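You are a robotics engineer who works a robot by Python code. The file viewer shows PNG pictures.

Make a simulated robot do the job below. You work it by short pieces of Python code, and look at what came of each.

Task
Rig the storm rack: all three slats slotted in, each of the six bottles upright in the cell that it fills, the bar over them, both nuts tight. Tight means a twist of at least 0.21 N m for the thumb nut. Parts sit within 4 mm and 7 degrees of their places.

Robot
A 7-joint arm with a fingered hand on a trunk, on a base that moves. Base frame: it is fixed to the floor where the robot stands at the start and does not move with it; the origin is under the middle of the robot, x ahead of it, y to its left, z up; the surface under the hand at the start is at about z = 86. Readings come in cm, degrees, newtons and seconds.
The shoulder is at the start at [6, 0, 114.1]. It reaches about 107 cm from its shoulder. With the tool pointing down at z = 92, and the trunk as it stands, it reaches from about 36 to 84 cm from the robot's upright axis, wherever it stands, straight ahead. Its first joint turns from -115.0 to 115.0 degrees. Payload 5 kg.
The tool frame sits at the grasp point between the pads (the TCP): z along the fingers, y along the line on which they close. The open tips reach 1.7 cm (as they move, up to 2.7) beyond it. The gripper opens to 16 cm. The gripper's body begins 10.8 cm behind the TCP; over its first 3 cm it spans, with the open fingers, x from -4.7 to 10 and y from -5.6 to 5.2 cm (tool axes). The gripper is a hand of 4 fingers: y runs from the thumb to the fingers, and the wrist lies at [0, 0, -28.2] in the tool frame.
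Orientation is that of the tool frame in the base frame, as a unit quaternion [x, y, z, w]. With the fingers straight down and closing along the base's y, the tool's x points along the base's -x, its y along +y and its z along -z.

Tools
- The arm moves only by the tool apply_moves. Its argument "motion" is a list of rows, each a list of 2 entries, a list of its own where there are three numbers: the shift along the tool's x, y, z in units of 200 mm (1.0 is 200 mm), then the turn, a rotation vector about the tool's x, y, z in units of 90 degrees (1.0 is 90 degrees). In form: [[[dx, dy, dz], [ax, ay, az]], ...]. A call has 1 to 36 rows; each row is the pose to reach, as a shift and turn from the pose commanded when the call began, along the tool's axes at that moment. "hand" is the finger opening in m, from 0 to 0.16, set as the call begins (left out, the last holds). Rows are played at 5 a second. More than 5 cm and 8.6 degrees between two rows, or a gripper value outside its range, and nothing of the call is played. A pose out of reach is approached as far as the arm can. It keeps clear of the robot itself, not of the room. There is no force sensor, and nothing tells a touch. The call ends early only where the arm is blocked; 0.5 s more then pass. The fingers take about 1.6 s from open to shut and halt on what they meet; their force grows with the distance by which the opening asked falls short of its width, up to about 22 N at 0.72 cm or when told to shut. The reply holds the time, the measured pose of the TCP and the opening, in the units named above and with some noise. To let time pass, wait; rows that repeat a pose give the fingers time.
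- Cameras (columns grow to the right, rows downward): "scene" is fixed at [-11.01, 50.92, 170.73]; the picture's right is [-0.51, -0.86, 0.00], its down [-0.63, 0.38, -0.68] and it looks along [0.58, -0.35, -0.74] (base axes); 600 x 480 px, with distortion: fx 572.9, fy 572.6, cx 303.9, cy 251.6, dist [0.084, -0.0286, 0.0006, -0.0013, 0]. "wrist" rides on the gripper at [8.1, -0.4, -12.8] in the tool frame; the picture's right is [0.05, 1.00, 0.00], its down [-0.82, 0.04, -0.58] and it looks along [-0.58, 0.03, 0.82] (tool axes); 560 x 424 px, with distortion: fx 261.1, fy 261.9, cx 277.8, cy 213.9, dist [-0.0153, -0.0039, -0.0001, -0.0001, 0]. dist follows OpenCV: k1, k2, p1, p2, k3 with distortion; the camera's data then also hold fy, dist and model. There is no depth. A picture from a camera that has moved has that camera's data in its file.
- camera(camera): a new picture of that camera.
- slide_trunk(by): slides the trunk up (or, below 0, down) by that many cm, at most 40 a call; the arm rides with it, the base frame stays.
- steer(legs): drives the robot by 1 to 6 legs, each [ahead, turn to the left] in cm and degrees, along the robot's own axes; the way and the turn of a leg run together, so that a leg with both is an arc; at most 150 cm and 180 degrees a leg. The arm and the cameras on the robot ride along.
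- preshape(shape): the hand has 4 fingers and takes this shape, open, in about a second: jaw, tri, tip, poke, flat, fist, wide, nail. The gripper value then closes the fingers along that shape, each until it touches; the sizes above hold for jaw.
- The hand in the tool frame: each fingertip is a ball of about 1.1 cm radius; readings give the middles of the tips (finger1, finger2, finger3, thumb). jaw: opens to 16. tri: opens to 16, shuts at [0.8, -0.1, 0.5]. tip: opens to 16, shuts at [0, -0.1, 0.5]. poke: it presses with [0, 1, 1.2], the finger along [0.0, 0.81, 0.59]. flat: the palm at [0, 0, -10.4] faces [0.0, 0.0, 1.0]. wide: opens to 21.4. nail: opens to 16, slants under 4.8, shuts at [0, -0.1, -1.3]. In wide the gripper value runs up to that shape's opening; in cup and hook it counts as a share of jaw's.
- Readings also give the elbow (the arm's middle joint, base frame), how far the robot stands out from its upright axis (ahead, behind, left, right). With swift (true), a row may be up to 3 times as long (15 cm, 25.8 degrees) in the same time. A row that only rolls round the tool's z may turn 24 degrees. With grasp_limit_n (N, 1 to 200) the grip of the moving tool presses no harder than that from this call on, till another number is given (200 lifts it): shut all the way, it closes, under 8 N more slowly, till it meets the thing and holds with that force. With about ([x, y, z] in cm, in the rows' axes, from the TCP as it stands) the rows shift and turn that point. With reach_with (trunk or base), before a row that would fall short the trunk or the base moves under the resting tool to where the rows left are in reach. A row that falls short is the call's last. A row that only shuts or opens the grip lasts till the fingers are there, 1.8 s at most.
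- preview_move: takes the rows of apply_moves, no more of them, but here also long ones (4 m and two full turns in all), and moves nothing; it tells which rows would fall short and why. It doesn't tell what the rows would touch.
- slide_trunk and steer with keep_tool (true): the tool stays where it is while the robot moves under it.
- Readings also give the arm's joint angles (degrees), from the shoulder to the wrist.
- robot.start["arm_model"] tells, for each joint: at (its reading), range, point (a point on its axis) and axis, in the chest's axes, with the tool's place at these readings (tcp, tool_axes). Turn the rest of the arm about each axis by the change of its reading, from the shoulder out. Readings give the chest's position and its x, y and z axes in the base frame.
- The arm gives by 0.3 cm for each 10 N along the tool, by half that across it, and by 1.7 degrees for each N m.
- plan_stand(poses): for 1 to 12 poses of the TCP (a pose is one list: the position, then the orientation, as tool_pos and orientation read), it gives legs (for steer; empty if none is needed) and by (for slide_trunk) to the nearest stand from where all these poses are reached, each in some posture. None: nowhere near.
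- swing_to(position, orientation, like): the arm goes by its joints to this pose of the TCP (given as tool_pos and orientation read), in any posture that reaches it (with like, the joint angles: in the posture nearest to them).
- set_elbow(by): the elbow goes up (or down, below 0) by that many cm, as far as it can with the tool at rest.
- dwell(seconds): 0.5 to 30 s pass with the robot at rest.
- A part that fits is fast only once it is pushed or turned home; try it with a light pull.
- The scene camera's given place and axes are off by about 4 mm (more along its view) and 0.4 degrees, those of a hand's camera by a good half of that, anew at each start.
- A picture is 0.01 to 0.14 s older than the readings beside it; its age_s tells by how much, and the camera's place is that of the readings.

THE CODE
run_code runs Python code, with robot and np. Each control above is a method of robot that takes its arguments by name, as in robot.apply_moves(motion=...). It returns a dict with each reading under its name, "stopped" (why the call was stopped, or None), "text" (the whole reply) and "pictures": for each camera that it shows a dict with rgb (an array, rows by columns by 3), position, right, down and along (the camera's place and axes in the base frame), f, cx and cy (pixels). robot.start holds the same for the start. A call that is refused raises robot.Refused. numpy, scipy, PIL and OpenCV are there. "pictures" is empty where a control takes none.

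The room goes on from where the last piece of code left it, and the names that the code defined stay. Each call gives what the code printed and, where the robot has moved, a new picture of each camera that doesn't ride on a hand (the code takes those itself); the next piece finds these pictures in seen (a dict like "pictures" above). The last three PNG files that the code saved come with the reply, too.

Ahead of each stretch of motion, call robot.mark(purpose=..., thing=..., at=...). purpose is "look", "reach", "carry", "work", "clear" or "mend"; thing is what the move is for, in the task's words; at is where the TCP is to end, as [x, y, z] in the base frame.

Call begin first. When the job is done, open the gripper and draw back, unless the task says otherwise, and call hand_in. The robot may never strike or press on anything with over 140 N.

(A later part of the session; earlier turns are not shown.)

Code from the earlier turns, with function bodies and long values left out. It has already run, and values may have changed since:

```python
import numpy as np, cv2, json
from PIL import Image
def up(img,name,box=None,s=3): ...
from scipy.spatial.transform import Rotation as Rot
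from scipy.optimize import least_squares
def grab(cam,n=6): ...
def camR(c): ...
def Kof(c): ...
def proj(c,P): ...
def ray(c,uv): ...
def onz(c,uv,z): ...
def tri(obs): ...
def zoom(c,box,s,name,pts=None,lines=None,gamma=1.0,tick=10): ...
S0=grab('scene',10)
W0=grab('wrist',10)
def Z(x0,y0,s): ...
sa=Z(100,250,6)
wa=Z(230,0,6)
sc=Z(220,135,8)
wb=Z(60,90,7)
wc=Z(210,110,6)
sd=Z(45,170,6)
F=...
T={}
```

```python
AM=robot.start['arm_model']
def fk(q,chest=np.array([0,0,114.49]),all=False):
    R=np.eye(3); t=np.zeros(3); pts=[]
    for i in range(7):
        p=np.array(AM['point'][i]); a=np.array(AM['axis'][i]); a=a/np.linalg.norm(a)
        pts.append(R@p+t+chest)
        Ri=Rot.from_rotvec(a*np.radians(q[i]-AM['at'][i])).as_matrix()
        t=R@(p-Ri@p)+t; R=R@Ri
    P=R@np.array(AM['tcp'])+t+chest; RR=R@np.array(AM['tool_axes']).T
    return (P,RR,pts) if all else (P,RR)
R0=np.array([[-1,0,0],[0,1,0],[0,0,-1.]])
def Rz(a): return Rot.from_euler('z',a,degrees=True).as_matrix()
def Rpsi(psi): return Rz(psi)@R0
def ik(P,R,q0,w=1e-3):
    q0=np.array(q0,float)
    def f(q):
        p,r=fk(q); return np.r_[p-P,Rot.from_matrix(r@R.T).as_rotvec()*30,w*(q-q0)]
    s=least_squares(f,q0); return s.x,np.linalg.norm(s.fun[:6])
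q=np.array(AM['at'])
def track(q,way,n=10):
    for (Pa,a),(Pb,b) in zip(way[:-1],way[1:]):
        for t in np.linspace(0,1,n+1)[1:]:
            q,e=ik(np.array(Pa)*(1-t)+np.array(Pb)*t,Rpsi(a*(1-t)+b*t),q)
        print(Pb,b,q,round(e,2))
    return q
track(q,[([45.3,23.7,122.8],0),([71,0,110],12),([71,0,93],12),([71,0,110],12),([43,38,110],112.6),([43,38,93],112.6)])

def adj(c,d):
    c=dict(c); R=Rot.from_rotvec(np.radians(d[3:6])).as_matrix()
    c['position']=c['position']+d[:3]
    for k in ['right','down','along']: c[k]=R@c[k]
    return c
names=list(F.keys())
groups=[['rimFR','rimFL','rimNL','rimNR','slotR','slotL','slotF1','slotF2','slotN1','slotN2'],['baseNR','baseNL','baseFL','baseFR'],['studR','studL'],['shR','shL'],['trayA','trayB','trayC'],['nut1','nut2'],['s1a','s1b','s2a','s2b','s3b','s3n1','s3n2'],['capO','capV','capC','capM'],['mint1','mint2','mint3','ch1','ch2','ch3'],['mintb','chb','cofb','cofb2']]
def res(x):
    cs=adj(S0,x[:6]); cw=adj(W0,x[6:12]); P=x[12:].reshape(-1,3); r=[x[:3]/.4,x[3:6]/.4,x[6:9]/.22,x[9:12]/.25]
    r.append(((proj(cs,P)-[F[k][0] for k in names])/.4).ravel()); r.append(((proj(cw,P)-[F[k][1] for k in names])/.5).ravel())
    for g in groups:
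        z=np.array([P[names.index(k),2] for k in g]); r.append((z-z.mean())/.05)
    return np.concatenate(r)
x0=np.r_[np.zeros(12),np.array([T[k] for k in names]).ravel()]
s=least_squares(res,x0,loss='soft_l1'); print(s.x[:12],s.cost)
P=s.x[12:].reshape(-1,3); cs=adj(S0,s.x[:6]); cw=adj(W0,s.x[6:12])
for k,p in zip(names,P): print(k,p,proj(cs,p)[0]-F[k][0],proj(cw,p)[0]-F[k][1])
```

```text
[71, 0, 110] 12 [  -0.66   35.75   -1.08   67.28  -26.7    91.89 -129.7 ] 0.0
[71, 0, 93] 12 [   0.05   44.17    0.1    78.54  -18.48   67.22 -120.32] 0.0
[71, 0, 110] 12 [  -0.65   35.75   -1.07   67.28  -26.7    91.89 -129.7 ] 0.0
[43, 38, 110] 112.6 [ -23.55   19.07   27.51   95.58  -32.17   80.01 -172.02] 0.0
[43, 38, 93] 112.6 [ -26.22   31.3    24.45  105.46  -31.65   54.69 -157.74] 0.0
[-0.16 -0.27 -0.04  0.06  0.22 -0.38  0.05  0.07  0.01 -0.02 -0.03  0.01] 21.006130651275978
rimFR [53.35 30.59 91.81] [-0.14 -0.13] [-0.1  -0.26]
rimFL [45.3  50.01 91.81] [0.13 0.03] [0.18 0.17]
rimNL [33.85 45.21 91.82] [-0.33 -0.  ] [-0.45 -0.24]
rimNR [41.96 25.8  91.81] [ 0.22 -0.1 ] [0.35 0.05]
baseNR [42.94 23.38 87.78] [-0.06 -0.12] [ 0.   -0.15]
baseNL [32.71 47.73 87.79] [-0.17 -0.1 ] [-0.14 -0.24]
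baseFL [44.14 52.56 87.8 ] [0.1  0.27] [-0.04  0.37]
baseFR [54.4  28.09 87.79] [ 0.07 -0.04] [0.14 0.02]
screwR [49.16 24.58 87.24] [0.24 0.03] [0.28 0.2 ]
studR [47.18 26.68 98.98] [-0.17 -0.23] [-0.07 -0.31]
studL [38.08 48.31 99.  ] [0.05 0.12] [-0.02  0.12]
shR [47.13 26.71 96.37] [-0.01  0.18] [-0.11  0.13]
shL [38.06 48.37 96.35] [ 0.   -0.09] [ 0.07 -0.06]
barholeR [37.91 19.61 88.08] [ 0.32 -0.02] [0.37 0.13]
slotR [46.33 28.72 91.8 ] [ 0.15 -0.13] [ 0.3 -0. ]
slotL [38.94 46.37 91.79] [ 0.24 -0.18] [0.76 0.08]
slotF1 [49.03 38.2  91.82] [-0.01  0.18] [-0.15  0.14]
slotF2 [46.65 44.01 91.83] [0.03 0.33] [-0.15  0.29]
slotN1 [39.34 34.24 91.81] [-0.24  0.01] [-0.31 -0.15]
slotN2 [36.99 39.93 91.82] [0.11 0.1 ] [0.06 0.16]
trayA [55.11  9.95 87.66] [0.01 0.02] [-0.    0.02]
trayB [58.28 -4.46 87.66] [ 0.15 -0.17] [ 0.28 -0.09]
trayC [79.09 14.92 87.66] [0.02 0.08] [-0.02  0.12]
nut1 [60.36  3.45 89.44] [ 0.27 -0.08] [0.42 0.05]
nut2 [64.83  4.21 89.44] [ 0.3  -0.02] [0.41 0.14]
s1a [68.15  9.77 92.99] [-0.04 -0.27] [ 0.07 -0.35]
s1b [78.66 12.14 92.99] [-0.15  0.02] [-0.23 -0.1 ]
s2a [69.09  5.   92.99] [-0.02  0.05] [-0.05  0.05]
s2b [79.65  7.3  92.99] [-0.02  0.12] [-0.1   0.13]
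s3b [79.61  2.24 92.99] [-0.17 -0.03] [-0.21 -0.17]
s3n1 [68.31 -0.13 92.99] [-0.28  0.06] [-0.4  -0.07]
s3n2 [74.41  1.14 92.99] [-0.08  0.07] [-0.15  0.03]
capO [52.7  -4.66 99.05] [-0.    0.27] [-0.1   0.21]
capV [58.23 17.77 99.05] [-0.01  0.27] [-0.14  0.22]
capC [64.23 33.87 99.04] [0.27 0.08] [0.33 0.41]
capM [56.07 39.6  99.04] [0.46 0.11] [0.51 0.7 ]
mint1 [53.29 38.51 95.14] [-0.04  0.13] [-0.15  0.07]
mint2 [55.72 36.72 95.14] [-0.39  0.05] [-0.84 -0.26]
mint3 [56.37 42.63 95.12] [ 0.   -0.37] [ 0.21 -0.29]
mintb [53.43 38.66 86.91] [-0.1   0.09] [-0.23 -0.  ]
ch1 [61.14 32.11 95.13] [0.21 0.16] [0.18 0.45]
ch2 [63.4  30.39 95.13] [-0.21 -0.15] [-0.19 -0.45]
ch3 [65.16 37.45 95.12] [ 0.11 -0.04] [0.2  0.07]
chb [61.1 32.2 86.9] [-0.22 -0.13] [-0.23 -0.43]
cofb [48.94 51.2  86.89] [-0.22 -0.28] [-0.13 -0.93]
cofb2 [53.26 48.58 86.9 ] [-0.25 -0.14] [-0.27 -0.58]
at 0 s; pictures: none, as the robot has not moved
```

```python
T=dict(zip(names,P)); cs0,cw0=cs,cw
zoom(S0,(0,0,600,480),2.4,'a.png',gamma=.45,tick=50)
zoom(W0,(0,0,560,424),2.5,'b.png',gamma=.45,tick=50)
print('table corners',onz(cs,(433,210),86.9),onz(cw,(41,107),86.9),onz(cw,(204,302),86.9))
print('s3a',onz(cs,sc(974,418),92.99))
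print('barL',onz(cs,sa(716,1073),88.08))
O=(T['rimFR']+T['rimFL']+T['rimNL']+T['rimNR'])/4
d=T['rimFL']-T['rimFR']+T['rimNL']-T['rimNR']; th=np.degrees(np.arctan2(d[1],d[0])); print(O,th)
for k in names[:20]: print(k,Rz(-th)@(T[k]-O))
for k,pts in dict(cof=[(74,999),(338,1003),(383,839),(127,839)],mint=[(552,676),(733,686),(762,605),(580,593)],ch=[(614,412),(833,427),(858,362),(645,345)]).items():
    Q=np.array([onz(cs,sd(*p),95.13) for p in pts]); e=np.roll(Q,-1,0)-Q
    print(k,Q.mean(0),np.linalg.norm(e,axis=1),np.degrees(np.arctan2(e[:,1],e[:,0])))
for k,pts in dict(van=[(268,785),(438,768),(398,618),(232,642)],ora=[(1183,553),(1315,562),(1326,457),(1197,447)]).items():
    Q=np.array([onz(cs,sc(*p),95.13) for p in pts]); e=np.roll(Q,-1,0)-Q
    print(k,Q.mean(0),np.linalg.norm(e,axis=1),np.degrees(np.arctan2(e[:,1],e[:,0])))
print(onz(cw,wc(278,718),95.13),onz(cw,wc(432,718),95.13))
```

```text
table corners [ 50.1  -18.51  86.9 ] [ 50.37 -18.63  86.9 ] [105.24   4.74  86.9 ]
s3a [60.67 -1.97 92.99]
barL [28.88 41.25 88.08]
[43.61 37.9  91.81] 112.60543111483003
rimFR [-10.5   -6.18  -0.  ]
rimFL [10.53 -6.21 -0.  ]
rimNL [10.5   6.21  0.01]
rimNR [-10.54   6.18  -0.  ]
baseNR [-13.15   6.21  -4.03]
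baseNL [13.27  6.29 -4.02]
baseFL [13.33 -6.12 -4.01]
baseFR [-13.2   -6.19  -4.02]
screwR [-14.43   0.    -4.57]
studR [-11.73   1.02   7.17]
studL [11.73  1.1   7.19]
shR [-11.68   1.06   4.56]
shL [11.8   1.1   4.54]
barholeR [-14.7   12.29  -3.73]
slotR [-9.52  1.02 -0.01]
slotL [ 9.62  1.06 -0.02]
slotF1 [-1.81 -5.11  0.01]
slotF2 [ 4.47 -5.15  0.02]
slotN1 [-1.74  5.35  0.01]
slotN2 [4.42 5.34 0.01]
cof [52.73 52.64 95.13] [6.72 5.25 6.74 5.11] [-122.86  -30.39   58.36  149.95]
mint [56.03 39.68 95.13] [5.11 3.01 5.27 3.08] [-125.46  -37.73   53.75  145.27]
ch [64.27 33.9  95.13] [6.66 2.77 6.62 2.88] [-126.51  -39.01   52.57  140.35]
van [58.1  17.85 95.13] [3.92 5.12 3.98 4.85] [-113.13  -18.57   70.8   162.22]
ora [52.51 -4.62 95.13] [3.16 3.82 3.16 3.88] [-127.04  -40.57   51.98  139.46]
[69.81 20.84 95.13] [69.54 25.93 95.13]
at 0 s; pictures: a.png, b.png
```

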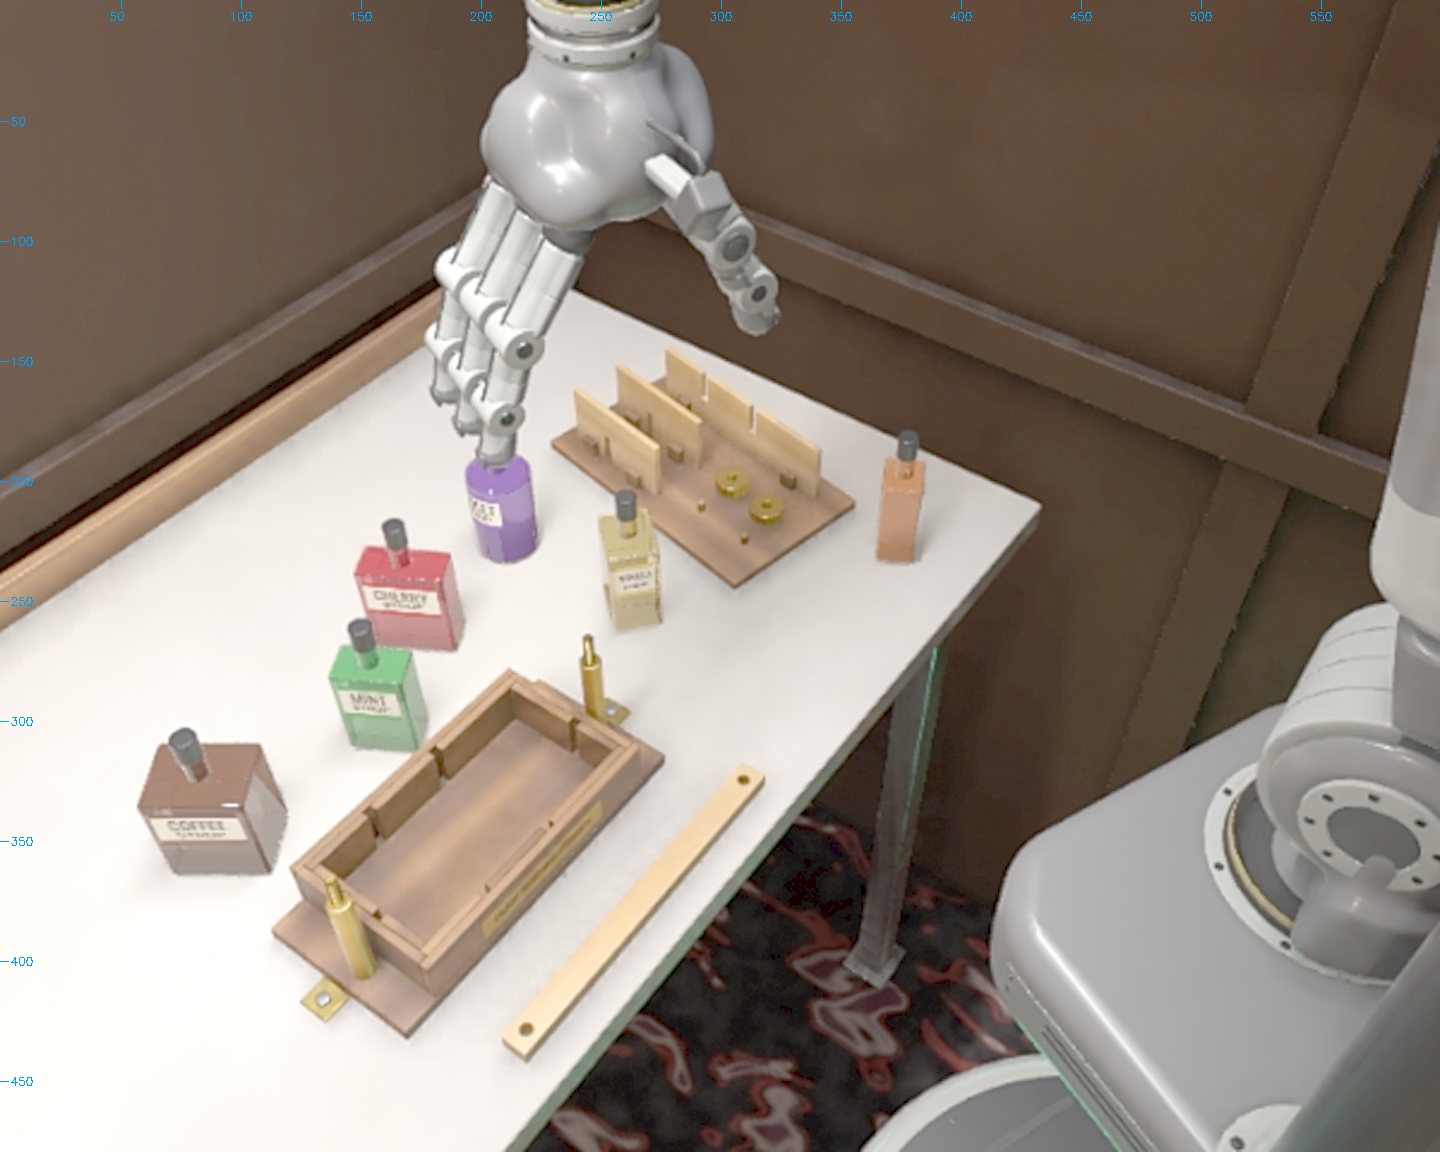

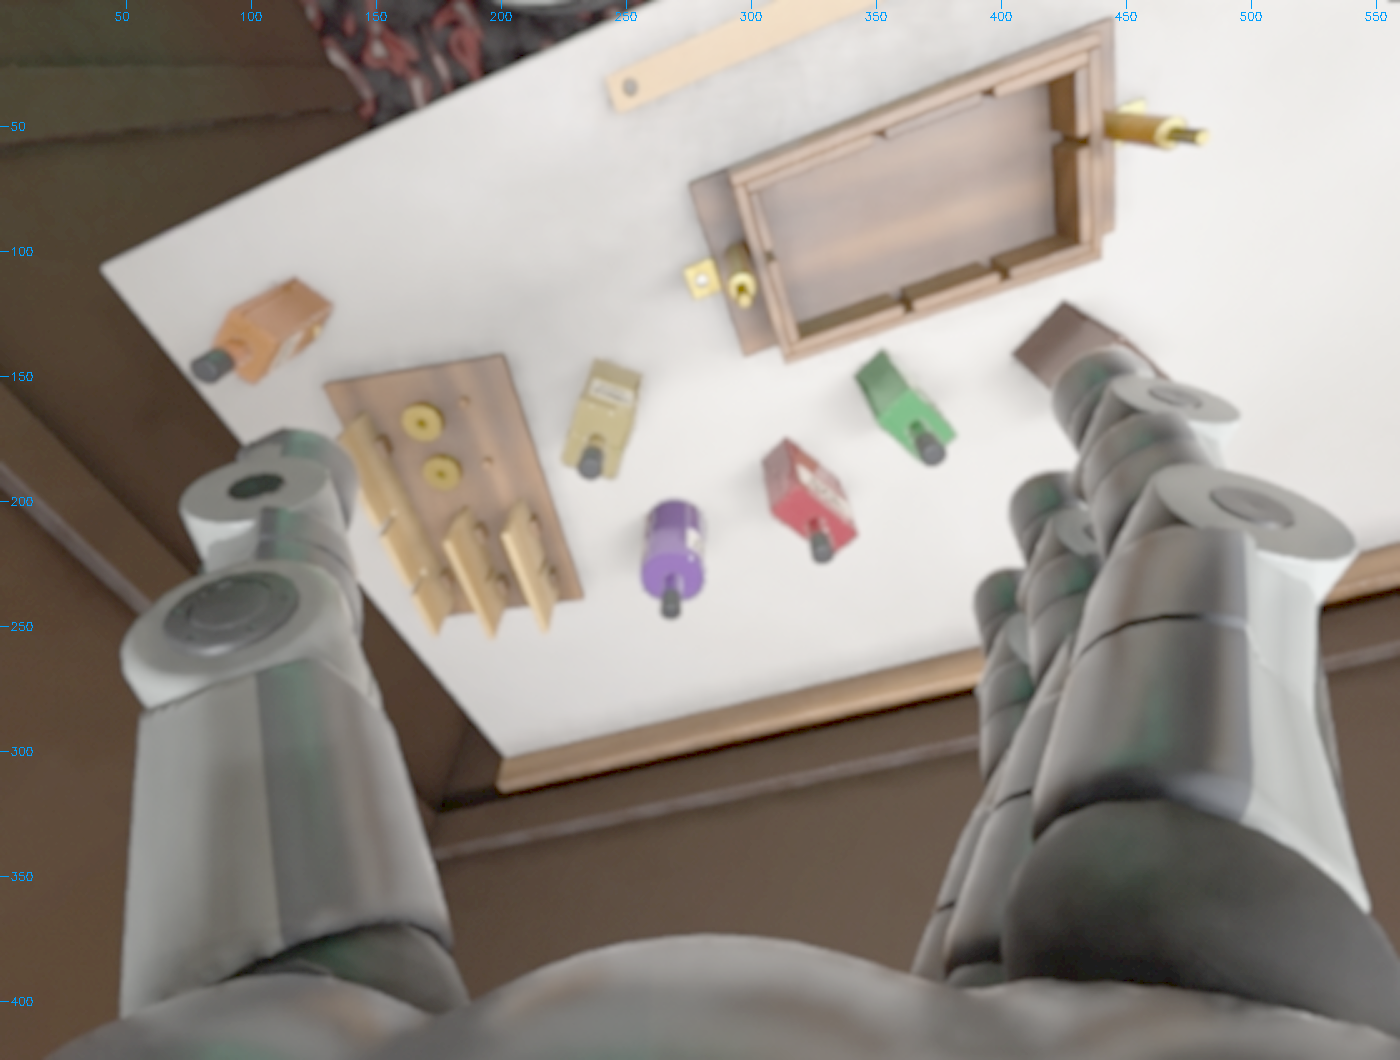

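```python
from scipy.spatial.transform import Slerp
from scipy.ndimage import gaussian_filter1d
G=dict(P=np.array([45.29,23.65,122.83]),R=Rpsi(0),psi=0.0,last=robot.start)
def psi_of(R,near=0):
    a=np.degrees(np.arctan2(-R[1,0]-R[0,1],-R[0,0]+R[1,1])); return a+360*round((near-a)/360)
def rows_from(poses):
    rows=[]
    for P,R in poses:
        rows.append([(G['R'].T@(P-G['P'])/20).tolist(),(Rot.from_matrix(G['R'].T@R).as_rotvec()/(np.pi/2)).tolist()])
    return rows
def plan(way,v=4.2,w=8.0,round_=1.5,ease=True):
    # way: list of (x,y,z,psi[,v]); starts at the commanded pose; rounded corners, eased ends
    W=[np.r_[G['P'],G['psi']]]+[np.array(p[:4],float) for p in way]; vs=[p[4] if len(p)>4 else v for p in way]
    dur=[max(np.linalg.norm((b-a)[:3])/vv,abs((b-a)[3])/w,1e-3) for a,b,vv in zip(W[:-1],W[1:],vs)]
    tt=np.r_[0,np.cumsum(dur)]; dt=.02; k=int(round_/dt)|1
    t=np.arange(-round_/2,tt[-1]+round_/2+dt,dt); X=np.stack([np.interp(t,tt,np.array(W)[:,i]) for i in range(4)],1)
    Xp=np.r_[np.repeat(X[:1],k//2,0),X,np.repeat(X[-1:],k//2,0)]
    X=np.stack([np.convolve(Xp[:,i],np.ones(k)/k,'valid') for i in range(4)],1)
    n=max(1,int(np.ceil((t[-1]-t[0])-.15))); ts=np.linspace(t[0],t[-1],n+1)[1:]
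    out=np.stack([np.interp(ts,t,X[:,i]) for i in range(4)],1); out[-1]=W[-1]
    return out
def show(r):
    Rm=Rot.from_quat(r['orientation']).as_matrix()
    print('t',r['time'],'stopped',r['stopped'],'pos',r['tool_pos'],'err',np.array(r['tool_pos'])-G['P'],'psi',round(psi_of(Rm,G['psi']),2),'rot err',np.degrees(Rot.from_matrix(Rm@G['R'].T).as_rotvec()),'w',r['width'],'q',r['joint angles'])
def play(X,hand=None,**kw):
    X=np.atleast_2d(X); r=None
    for i in range(0,len(X),36):
        Y=X[i:i+36]; poses=[(y[:3],Rpsi(y[3])) for y in Y]
        a=dict(motion=rows_from(poses),**kw)
        if hand is not None and i==0: a['hand']=hand/100
        r=robot.apply_moves(**a); G['P']=Y[-1,:3].copy(); G['psi']=float(Y[-1,3]); G['R']=Rpsi(G['psi']); G['last']=r
        show(r)
        if r['stopped']: print(r['text']); break
    return r
def go(way,hand=None,v=4.2,w=8.0,round_=1.5,**kw): return play(plan(way,v,w,round_),hand,**kw)
def prev(way):
    X=plan(way); X=X[np.unique(np.linspace(0,len(X)-1,min(36,len(X))).round().astype(int))]
    r=robot.preview_move(motion=rows_from([(y[:3],Rpsi(y[3])) for y in X])); print(r['text'])
def grip(hand,**kw): return play([np.r_[G['P'],G['psi']]],hand,**kw)
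print(robot.camera(camera='wrist').keys())
prev([(65,3,109,11),(70.14,.13,100,12.5),(70.14,.13,92.2,12.5)])
robot.mark(purpose='reach',thing='long slat',at=[70.1,0.1,92.3])
r=go([(65,3,109,11)],hand=10)
print(r['text'])
W1=grab('wrist',8); S1=grab('scene',8)
zoom(W1,(0,0,560,424),2.8,'a.png',gamma=.8,tick=20)
```

```text
dict_keys(['stopped', 'text', 'taken', 'pictures'])
every row is in reach
fingertips at the last pose, as now bent (base frame): [[65.2, 8.3, 91.4], [68.1, 9.0, 91.4], [71.1, 9.6, 91.4], [72.1, -8.8, 91.7]]
t 3.0 stopped None pos [64.84, 3.25, 108.86] err [-0.16  0.25 -0.14] psi 10.67 rot err [-0.22 -0.14 -0.33] w 9.91 q [-4.2, 26.3, -1.2, 84.6, -22.9, 81.6, -121.2]
time: 3.0
tool_pos: [64.84, 3.25, 108.86]
orientation: [-0.093, 0.996, -0.002, 0.001]
width: 9.91
shape: jaw
fingertips: [[2.94, 6.02, 0.58], [0.0, 6.04, 0.57], [-3.03, 6.07, 0.62], [0.06, -6.25, 0.52]]
joint angles: [-4.2, 26.3, -1.2, 84.6, -22.9, 81.6, -121.2]
elbow: [26.61, 1.09, 146.98]
joints allow a turn about the tool's z of: [360.0, -60.0]
trunk travel left (down, up): [-75.0, 24.0]
robot x, y, heading: [-0.02, -0.11, 0.0]
stands out: [70.6, 30.2, 34.5, 34.5]
chest position: [0.0, 0.0, 114.49]
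chest axes: [[1.0, 0.0, -0.0001], [0.0, 1.0, -0.0001], [0.0001, 0.0001, 1.0]]
at 3 s; pictures: scene, a.png
```

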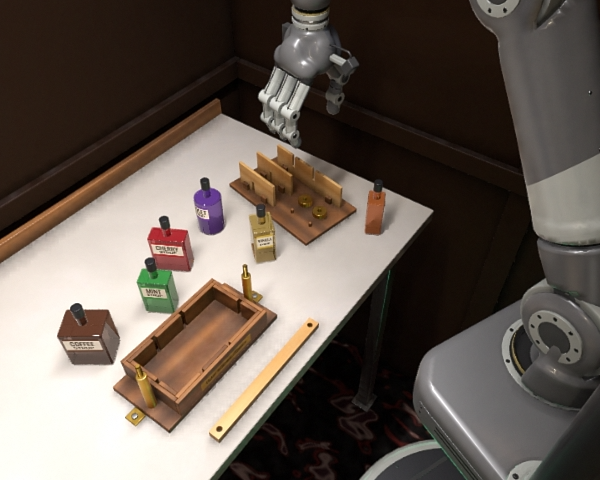

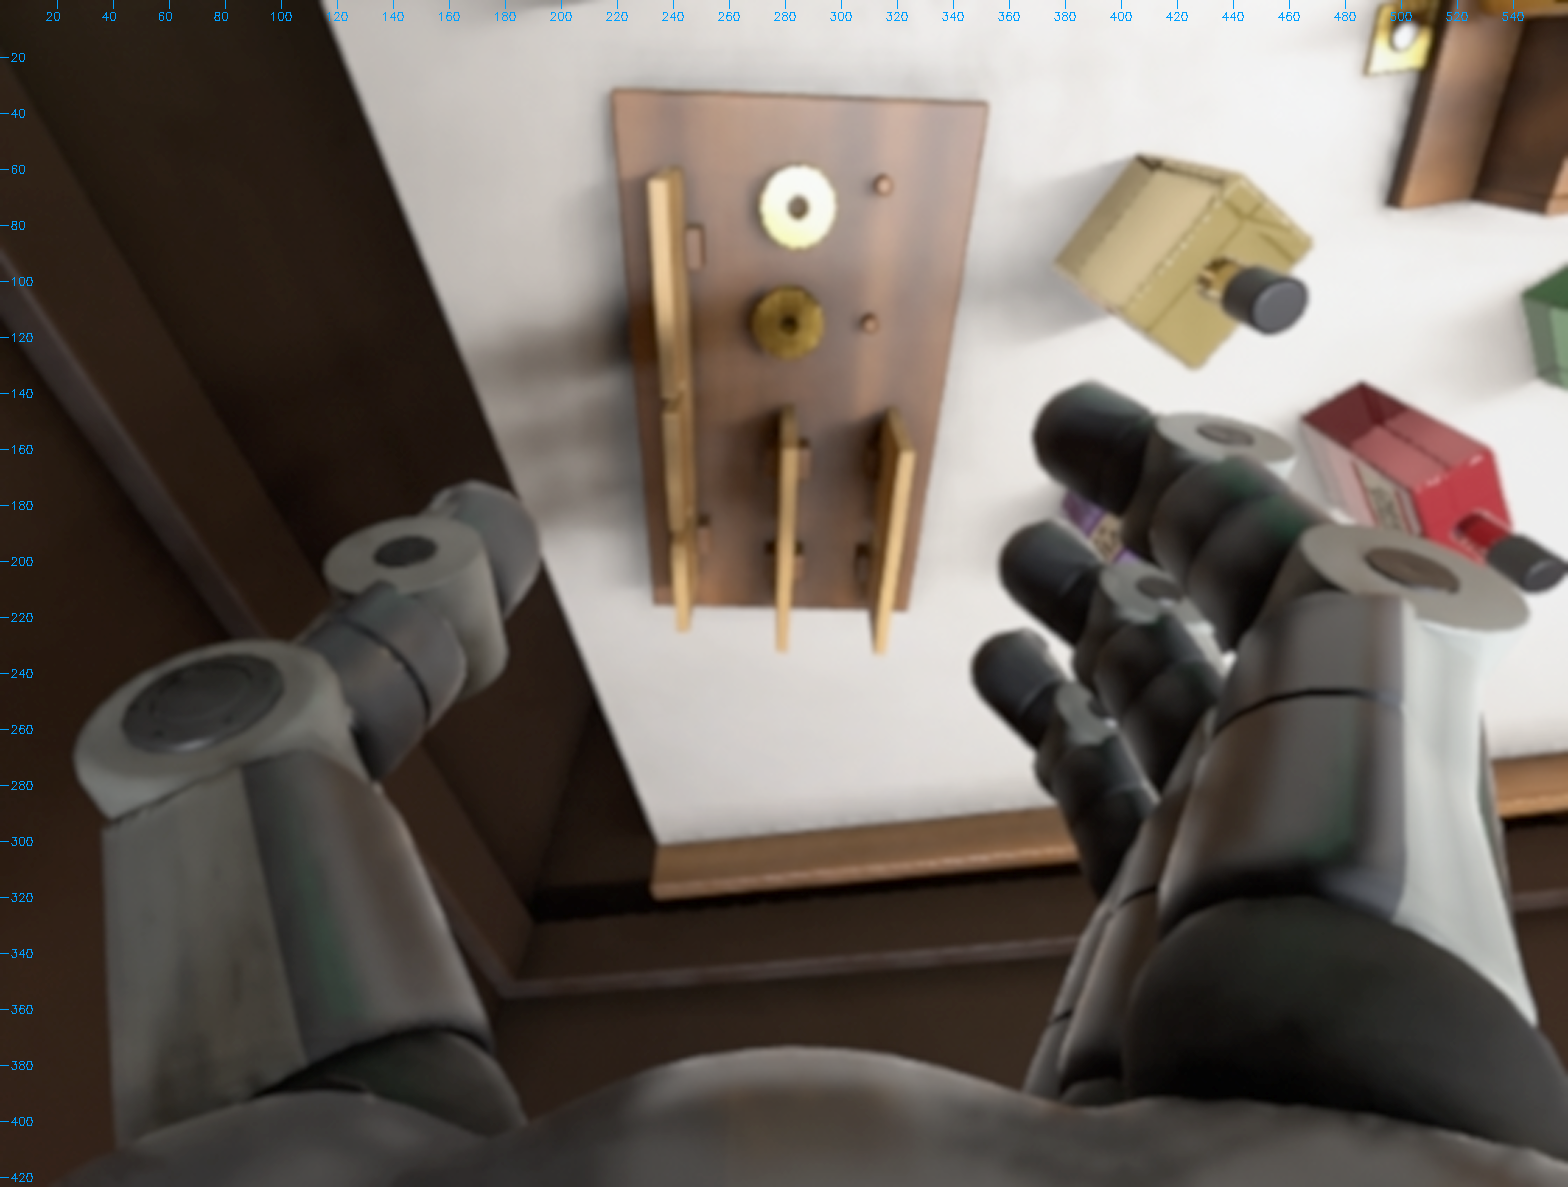

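```python
for i in range(4):
    r=robot.camera(camera='wrist'); p=r['pictures']['wrist']; print(p['position'],np.round(p['along'],4).tolist(),np.round(p['right'],4).tolist(),r['taken'])
zoom(W1,(200,20,380,240),6,'a.png',gamma=.8)
zoom(W1,(360,0,560,220),6,'b.png',gamma=.8)
zoom(S1,(170,60,400,270),6,'c.png',gamma=.7)
```

```text
[ 56.96   1.39 121.72] [0.5625, 0.1344, -0.8158] [-0.2359, 0.9717, -0.0024] 
[ 56.96   1.39 121.72] [0.5625, 0.1344, -0.8158] [-0.2359, 0.9717, -0.0024] 
[ 56.96   1.39 121.72] [0.5625, 0.1344, -0.8158] [-0.2359, 0.9717, -0.0024] 
[ 56.96   1.39 121.72] [0.5625, 0.1344, -0.8158] [-0.2359, 0.9717, -0.0024]
at 3 s; pictures: a.png, b.png, c.png
```

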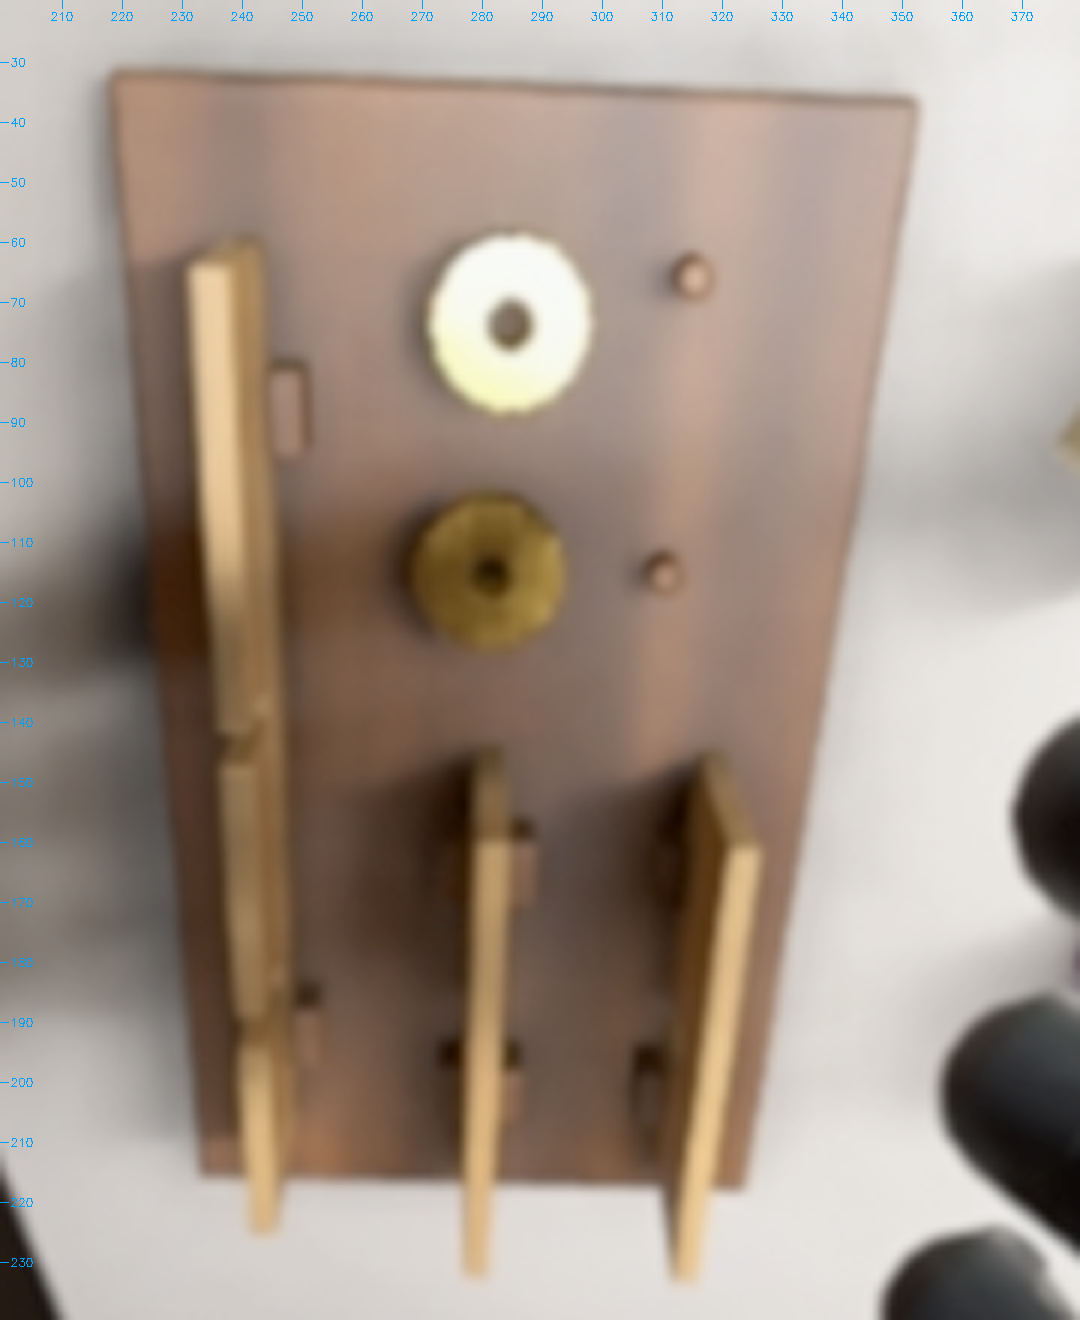

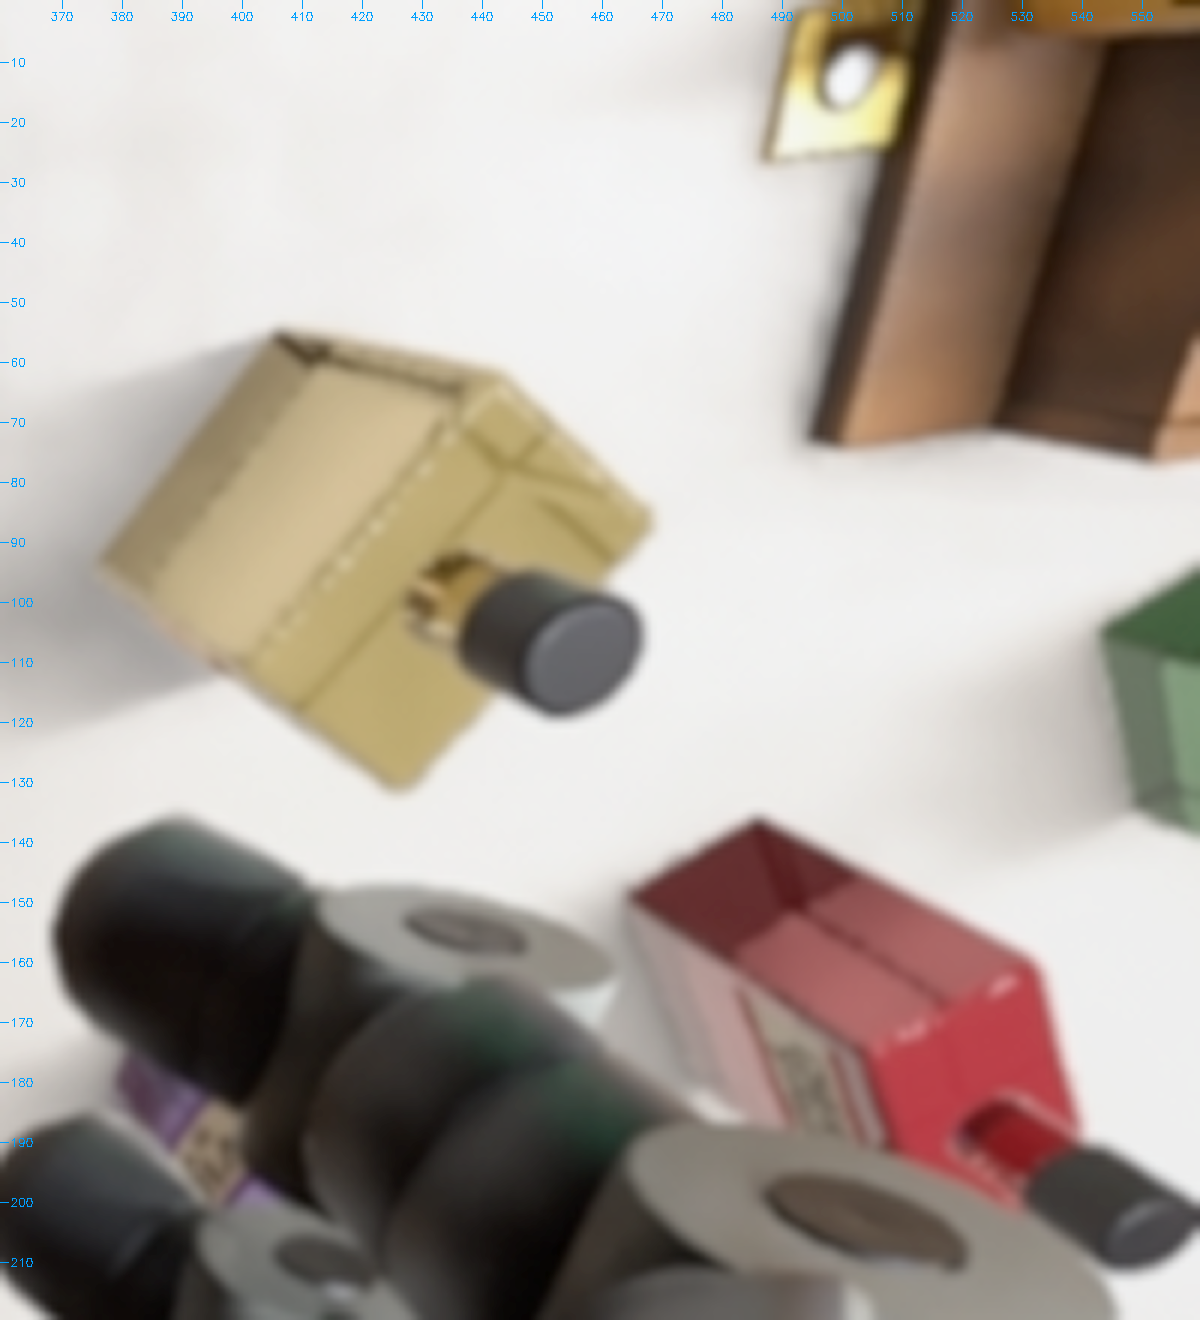

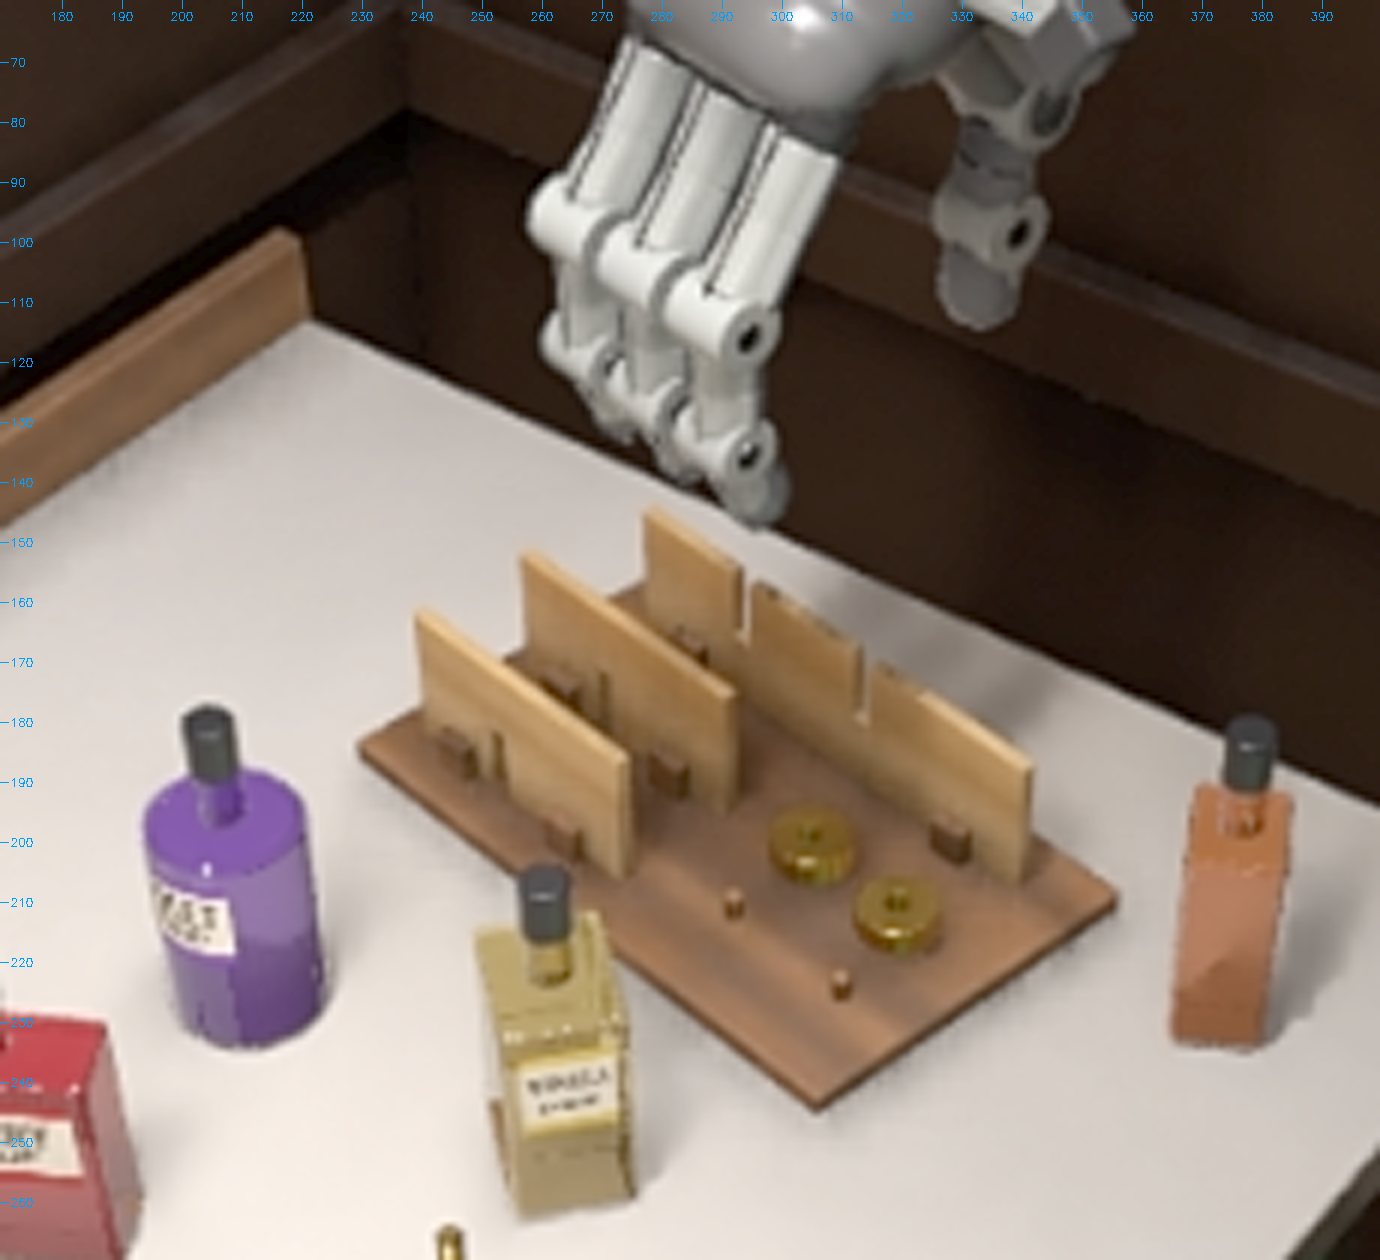

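```python
V={'S':S0,'W0':W0,'W1':W1}
OB={k:{'S':a,'W0':b} for k,(a,b) in F.items()}
def add(view,z,**kw):
    for k,p in kw.items(): OB.setdefault(k,{})[view]=z(*p)
add('S',sc,s3a=(974,418),peg1=(721,704),peg2=(578,596))
add('S',Z(170,60,6),capP=(208,721))
add('W0',wc,capP=(350,806))
add('W1',Z(200,20,6),trayA=(920,100),trayB=(110,70),trayC=(746,1190),nut1=(510,324),nut2=(490,573),s1a=(745,848),s1b=(684,1283),s2a=(492,840),s2b=(475,1279),s3b=(264,1235),s3a=(209,264),s3n1=(237,749),s3n2=(254,1030),peg1=(693,277),peg2=(664,576))
add('W1',Z(360,0,6),capV=(585,658),capC=(1150,1238),baseFR=(843,447),screwR=(850,76),chb=(628,897),ch1=(872,1048),ch2=(1040,962))
groups[6].append('s3a'); groups[7].append('capP'); groups.append(['peg1','peg2'])
CAL=dict(s=np.array(s.x[:6]),w=np.zeros(6))
def adjw(c,d,e=None):
    R=camR(c); dd=np.r_[R.T@d[:3],R.T@d[3:6]]
    return adj(c,dd if e is None else dd+e)
def cam(c):
    return adj(c,CAL['s']) if c['f']>400 else adjw(c,CAL['w'])
from scipy.sparse import lil_matrix
def BA(verbose=True,showk=None):
    global T
    ks=[k for k in OB if len(OB[k])>=2]; wv=[v for v in V if v!='S']
    for k in ks:
        if k not in T: T[k]=tri([(cam(V[v]),uv) for v,uv in OB[k].items()])[0]
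    idx={v:[i for i,k in enumerate(ks) if v in OB[k]] for v in V}; UV={v:np.array([OB[ks[i]][v] for i in idx[v]]) for v in V}
    n0=12+6*len(wv)
    def cams(x):
        C={'S':adj(V['S'],x[:6])}
        for j,v in enumerate(wv): C[v]=adjw(V[v],x[6:12],x[12+6*j:18+6*j])
        return C
    def res(x):
        C=cams(x); P=x[n0:].reshape(-1,3); r=[x[:3]/.4,x[3:6]/.4,x[6:9]/.25,x[9:12]/.25,x[12:n0]/np.tile([.02]*3+[.03]*3,len(wv))]
        for v in V:
            if len(idx[v]): r.append(((proj(C[v],P[idx[v]])-UV[v])/(.35 if v=='S' else .5)).ravel())
        for g in groups:
            z=np.array([P[ks.index(k),2] for k in g if k in ks])
            if len(z)>1: r.append((z-z.mean())/.04)
        return np.concatenate(r)
    x0=np.r_[CAL['s'],CAL['w'],np.zeros(6*len(wv)),np.array([T[k] for k in ks]).ravel()]
    s=least_squares(res,x0,loss='soft_l1'); CAL['s']=s.x[:6]; CAL['w']=s.x[6:12]
    sd_=np.sqrt(np.diag(np.linalg.inv(s.jac.T@s.jac)))
    print('scene',CAL['s'],'hand',CAL['w'],'sd',sd_[6:12],'cost',round(s.cost,1))
    C=cams(s.x); P=s.x[n0:].reshape(-1,3)
    for i,(k,p) in enumerate(zip(ks,P)):
        T[k]=p
        if verbose and (showk is None or k in showk): print(k,p,'sd',sd_[n0+3*i:n0+3*i+3],{v:np.round(proj(C[v],p)[0]-uv,1).tolist() for v,uv in OB[k].items()})
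BA()
# camera mount in the tool frame from the readings
for c,r in [(W0,robot.start),(W1,G['last'])]:
    Rt=Rot.from_quat(r['orientation']).as_matrix(); print(Rt.T@(c['position']-r['tool_pos']),np.round(camR(c)@Rt,4).tolist())
```

```text
scene [-0.92  0.13  0.21  0.01 -0.   -0.3 ] hand [ 0.03  0.2   0.31 -0.2   0.   -0.13] sd [0.21 0.33 0.38 0.17 0.11 0.16] cost 228.6
rimFR [54.08 30.66 90.91] sd [0.35 0.23 0.39] {'S': [-0.1, -0.1], 'W0': [-0.2, -0.2]}
rimFL [45.84 50.42 90.91] sd [0.36 0.23 0.39] {'S': [0.1, 0.0], 'W0': [0.2, 0.2]}
rimNL [34.18 45.5  90.91] sd [0.38 0.24 0.39] {'S': [-0.3, -0.1], 'W0': [-0.4, -0.4]}
rimNR [42.48 25.78 90.91] sd [0.36 0.24 0.39] {'S': [0.2, -0.1], 'W0': [0.4, 0.1]}
baseNR [43.47 23.32 86.88] sd [0.37 0.25 0.39] {'S': [-0.1, -0.2], 'W0': [0.0, -0.3]}
baseNL [33.02 48.05 86.87] sd [0.38 0.25 0.39] {'S': [-0.1, -0.3], 'W0': [0.1, -0.5]}
baseFL [44.65 52.98 86.89] sd [0.37 0.24 0.39] {'S': [0.1, 0.1], 'W0': [0.1, 0.4]}
baseFR [55.09 28.16 86.91] sd [0.35 0.23 0.39] {'S': [0.0, 0.1], 'W0': [0.3, -0.2], 'W1': [-0.3, 0.1]}
screwR [49.8  24.56 86.34] sd [0.36 0.24 0.38] {'S': [0.2, 0.0], 'W0': [0.4, 0.2], 'W1': [-0.0, -0.0]}
studR [47.77 26.69 98.2 ] sd [0.36 0.23 0.39] {'S': [-0.2, -0.1], 'W0': [-0.1, -0.3]}
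studL [38.47 48.68 98.21] sd [0.36 0.23 0.38] {'S': [0.0, 0.1], 'W0': [-0.0, 0.1]}
shR [47.74 26.71 95.53] sd [0.36 0.23 0.39] {'S': [-0.0, 0.2], 'W0': [-0.2, 0.2]}
shL [38.46 48.74 95.52] sd [0.37 0.23 0.39] {'S': [-0.0, -0.1], 'W0': [0.1, -0.1]}
barholeR [38.39 19.48 87.12] sd [0.38 0.26 0.43] {'S': [0.3, -0.0], 'W0': [0.4, 0.1]}
slotR [46.92 28.76 90.91] sd [0.36 0.23 0.39] {'S': [0.1, -0.1], 'W0': [0.3, 0.0]}
slotL [39.36 46.71 90.89] sd [0.37 0.24 0.39] {'S': [0.2, -0.2], 'W0': [0.9, 0.0]}
slotF1 [49.67 38.4  90.92] sd [0.36 0.23 0.39] {'S': [-0.0, 0.2], 'W0': [-0.2, 0.2]}
slotF2 [47.23 44.31 90.92] sd [0.36 0.23 0.39] {'S': [0.0, 0.3], 'W0': [-0.2, 0.4]}
slotN1 [39.8  34.36 90.91] sd [0.37 0.24 0.39] {'S': [-0.2, -0.0], 'W0': [-0.4, -0.2]}
slotN2 [37.39 40.15 90.91] sd [0.37 0.23 0.39] {'S': [0.1, 0.0], 'W0': [0.1, 0.1]}
trayA [55.96  9.65 86.76] sd [0.35 0.25 0.39] {'S': [-0.1, -0.2], 'W0': [-0.1, 0.4], 'W1': [0.2, -0.2]}
trayB [59.12 -4.97 86.78] sd [0.36 0.27 0.4 ] {'S': [0.2, -0.0], 'W0': [0.3, -0.2], 'W1': [-0.0, 0.1]}
trayC [80.35 14.79 86.78] sd [0.34 0.24 0.4 ] {'S': [-0.2, 0.2], 'W0': [0.1, 0.2], 'W1': [-0.5, -0.3]}
nut1 [61.18  3.12 88.69] sd [0.35 0.25 0.4 ] {'S': [0.2, -0.1], 'W0': [0.4, 0.0], 'W1': [0.0, -0.0]}
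nut2 [65.68  3.87 88.69] sd [0.34 0.25 0.4 ] {'S': [0.4, 0.0], 'W0': [0.3, -0.1], 'W1': [0.1, 0.2]}
s1a [68.56  9.76 92.71] sd [0.33 0.24 0.4 ] {'S': [0.1, -0.0], 'W0': [0.4, -1.2], 'W1': [-0.1, 0.3]}
s1b [79.39 12.1  92.7 ] sd [0.32 0.24 0.4 ] {'S': [-0.1, -0.2], 'W0': [-0.1, -0.1], 'W1': [0.1, -0.2]}
s2a [69.62  4.89 92.71] sd [0.33 0.24 0.4 ] {'S': [0.2, 0.0], 'W0': [-0.1, -0.5], 'W1': [0.1, 0.4]}
s2b [80.44  7.21 92.7 ] sd [0.33 0.24 0.4 ] {'S': [-0.1, -0.1], 'W0': [0.0, 0.3], 'W1': [0.0, -0.4]}
s3b [80.38  2.11 92.7 ] sd [0.32 0.25 0.4 ] {'S': [-0.2, -0.2], 'W0': [-0.2, -0.2], 'W1': [0.0, -0.2]}
s3n1 [68.92 -0.31 92.7 ] sd [0.33 0.25 0.4 ] {'S': [-0.3, -0.2], 'W0': [-0.5, -0.3], 'W1': [0.1, -0.1]}
s3n2 [75.02  1.   92.71] sd [0.33 0.25 0.4 ] {'S': [0.0, 0.1], 'W0': [-0.2, -0.3], 'W1': [0.0, 0.3]}
capO [53.43 -5.2  98.34] sd [0.37 0.29 0.37] {'S': [-0.0, 0.3], 'W0': [-0.2, 0.3]}
capV [59.05 17.64 98.34] sd [0.34 0.23 0.37] {'S': [-0.1, 0.2], 'W0': [-0.1, 0.4], 'W1': [-0.1, -0.1]}
capC [65.19 34.04 98.32] sd [0.33 0.22 0.37] {'S': [0.1, -0.1], 'W0': [0.2, 0.8], 'W1': [0.0, -0.3]}
capM [56.79 39.86 98.33] sd [0.36 0.23 0.37] {'S': [0.3, 0.1], 'W0': [0.6, 0.8]}
mint1 [53.96 38.73 94.36] sd [0.35 0.22 0.41] {'S': [-0.0, 0.1], 'W0': [-0.1, 0.1]}
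mint2 [56.43 36.89 94.36] sd [0.36 0.23 0.41] {'S': [-0.3, 0.0], 'W0': [-0.9, -0.3]}
mint3 [57.08 42.92 94.35] sd [0.36 0.22 0.41] {'S': [0.0, -0.4], 'W0': [0.3, -0.3]}
mintb [54.34 38.85 85.59] sd [0.38 0.24 0.45] {'S': [-0.1, 0.5], 'W0': [-1.0, 0.3]}
ch1 [64.07 31.41 94.2 ] sd [0.38 0.24 0.47] {'S': [-0.1, -7.9], 'W0': [-5.8, 9.4], 'W1': [7.4, -0.4]}
ch2 [62.17 31.31 94.52] sd [0.37 0.24 0.47] {'S': [0.1, 7.8], 'W0': [5.7, -9.3], 'W1': [-7.3, 0.3]}
ch3 [66.06 37.67 94.36] sd [0.36 0.22 0.41] {'S': [0.1, -0.0], 'W0': [0.2, 0.1]}
chb [64.26 31.38 85.54] sd [0.62 0.33 0.45] {'S': [-0.2, -8.1], 'W0': [-6.2, 8.1], 'W1': [3.8, -1.6]}
cofb [49.74 51.64 85.59] sd [0.38 0.24 0.45] {'S': [-0.2, 0.0], 'W0': [-1.2, -0.4]}
cofb2 [54.17 48.97 85.59] sd [0.38 0.24 0.45] {'S': [-0.2, 0.1], 'W0': [-1.4, -0.1]}
s3a [61.02 -2.04 92.72] sd [0.35 0.26 0.4 ] {'S': [-0.1, 0.3], 'W1': [-0.2, 0.0]}
peg1 [59.69  6.33 87.86] sd [0.35 0.25 0.4 ] {'S': [0.2, -0.0], 'W1': [0.1, 0.1]}
peg2 [65.07  7.47 87.86] sd [0.34 0.25 0.4 ] {'S': [0.1, 0.1], 'W1': [0.0, 0.2]}
capP [71.19 23.33 98.34] sd [0.35 0.23 0.37] {'S': [0.0, 0.2], 'W0': [-0.1, 0.5]}
[  8.17  -0.24 -12.9 ] [[0.052, 0.9986, -0.0004], [-0.8147, 0.0422, -0.5783], [-0.5775, 0.0304, 0.8158]]
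[  8.07  -0.42 -12.87] [[0.0519, 0.9987, -0.0018], [-0.8156, 0.0413, -0.5772], [-0.5763, 0.0314, 0.8166]]
at 3 s; pictures: none, as the robot has not moved
```

```python
add('W1',Z(360,0,6),chb=(760,818),ch2=(872,1048),ch1=(1040,962))
BA(showk=['s3a','s3b','s3n1','s3n2','ch1','chb','trayA'])
MT=[(W0,robot.start),(W1,G['last'])]
def mount():
    ps=[];Rs=[]
    for c,r in MT:
        Rt=Rot.from_quat(r['orientation']).as_matrix(); Rs.append(camR(c)@Rt)
    Rm=Rot.from_matrix(np.array(Rs)).mean().as_matrix()
    for c,r in MT:
        Rt=camR(c).T@Rm; ps.append(Rt.T@(c['position']-r['tool_pos']))
    pm=np.clip(np.mean(ps,0),np.array([8.1,-.4,-12.8])-.05,np.array([8.1,-.4,-12.8])+.05)
    return pm,Rm
def toolpose(c):
    pm,Rm=mount(); Rt=camR(c).T@Rm; return c['position']-Rt@pm,Rt
def sync(setit=True):
    c=robot.camera(camera='wrist')['pictures']['wrist']; c=dict(c); c['rgb']=None
    if not any(r is G['last'] for _,r in MT): MT.append((c,G['last']))
    P,R=toolpose(c); psi=psi_of(R,G['psi'])
    print('  true',P,'psi',round(psi,2),'err',P-G['P'],'tilt',np.degrees(Rot.from_matrix(R@Rpsi(psi).T).as_rotvec())[:2])
    if setit: G['P']=P; G['R']=R; G['psi']=psi
    return P,R
sync()
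a,b=T['s3a'],T['s3b']; c3=(a+b)/2; h3=np.degrees(np.arctan2(*(b-a)[1::-1])); print(c3,h3,np.linalg.norm(b-a))
r=go([(c3[0],c3[1],101.5,h3),(c3[0],c3[1],96.5,h3,2.5)],hand=2.4)
print(r['fingertips']); sync()
W2=grab('wrist',8); S2=grab('scene',8)
zoom(W2,(0,0,560,424),2.8,'a.png',gamma=.7,tick=20)
zoom(S2,(220,50,400,250),7,'c.png',gamma=.7)
```

```text
scene [-0.84  0.09  0.17  0.02  0.02 -0.31] hand [ 0.05  0.22  0.28 -0.14 -0.   -0.14] sd [0.21 0.34 0.36 0.16 0.11 0.16] cost 35.3
trayA [55.92  9.66 86.78] sd [0.35 0.25 0.38] {'S': [-0.0, -0.2], 'W0': [-0.2, 0.4], 'W1': [0.2, -0.2]}
s3b [80.34  2.12 92.7 ] sd [0.32 0.25 0.39] {'S': [-0.2, -0.2], 'W0': [-0.2, -0.1], 'W1': [0.0, -0.2]}
s3n1 [68.9 -0.3 92.7] sd [0.33 0.25 0.39] {'S': [-0.3, -0.2], 'W0': [-0.6, -0.2], 'W1': [0.1, -0.1]}
s3n2 [74.99  1.01 92.71] sd [0.33 0.25 0.39] {'S': [0.0, 0.1], 'W0': [-0.2, -0.3], 'W1': [0.0, 0.2]}
ch1 [61.91 32.24 94.4 ] sd [0.33 0.22 0.37] {'S': [0.1, 0.2], 'W0': [0.2, 0.6], 'W1': [-0.1, -0.1]}
chb [61.96 32.34 86.04] sd [0.34 0.24 0.38] {'S': [-0.5, -0.2], 'W0': [-0.2, -0.0], 'W1': [-0.1, -0.6]}
s3a [61.   -2.03 92.72] sd [0.35 0.26 0.39] {'S': [-0.1, 0.3], 'W1': [-0.2, 0.1]}
  true [ 64.89   3.19 108.88] psi 10.67 err [-0.11  0.19 -0.12] tilt [-0.19 -0.09]
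[70.67  0.04 92.71] 12.095832660666337 19.781761878214056
t 4.6 stopped None pos [70.75, -0.09, 96.48] err [ 0.08 -0.13 -0.02] psi 12.52 rot err [0.33 0.15 0.42] w 2.79 q [0.1, 41.8, 0.0, 78.0, -19.3, 71.0, -122.5]
[[3.04, 2.15, 0.64], [0.11, 2.2, 0.61], [-3.04, 2.19, 0.57], [0.01, -2.63, 0.35]]
  true [70.78 -0.11 96.54] psi 12.48 err [ 0.11 -0.16  0.04] tilt [0.32 0.14]
at 5 s; pictures: scene, a.png, c.png
```

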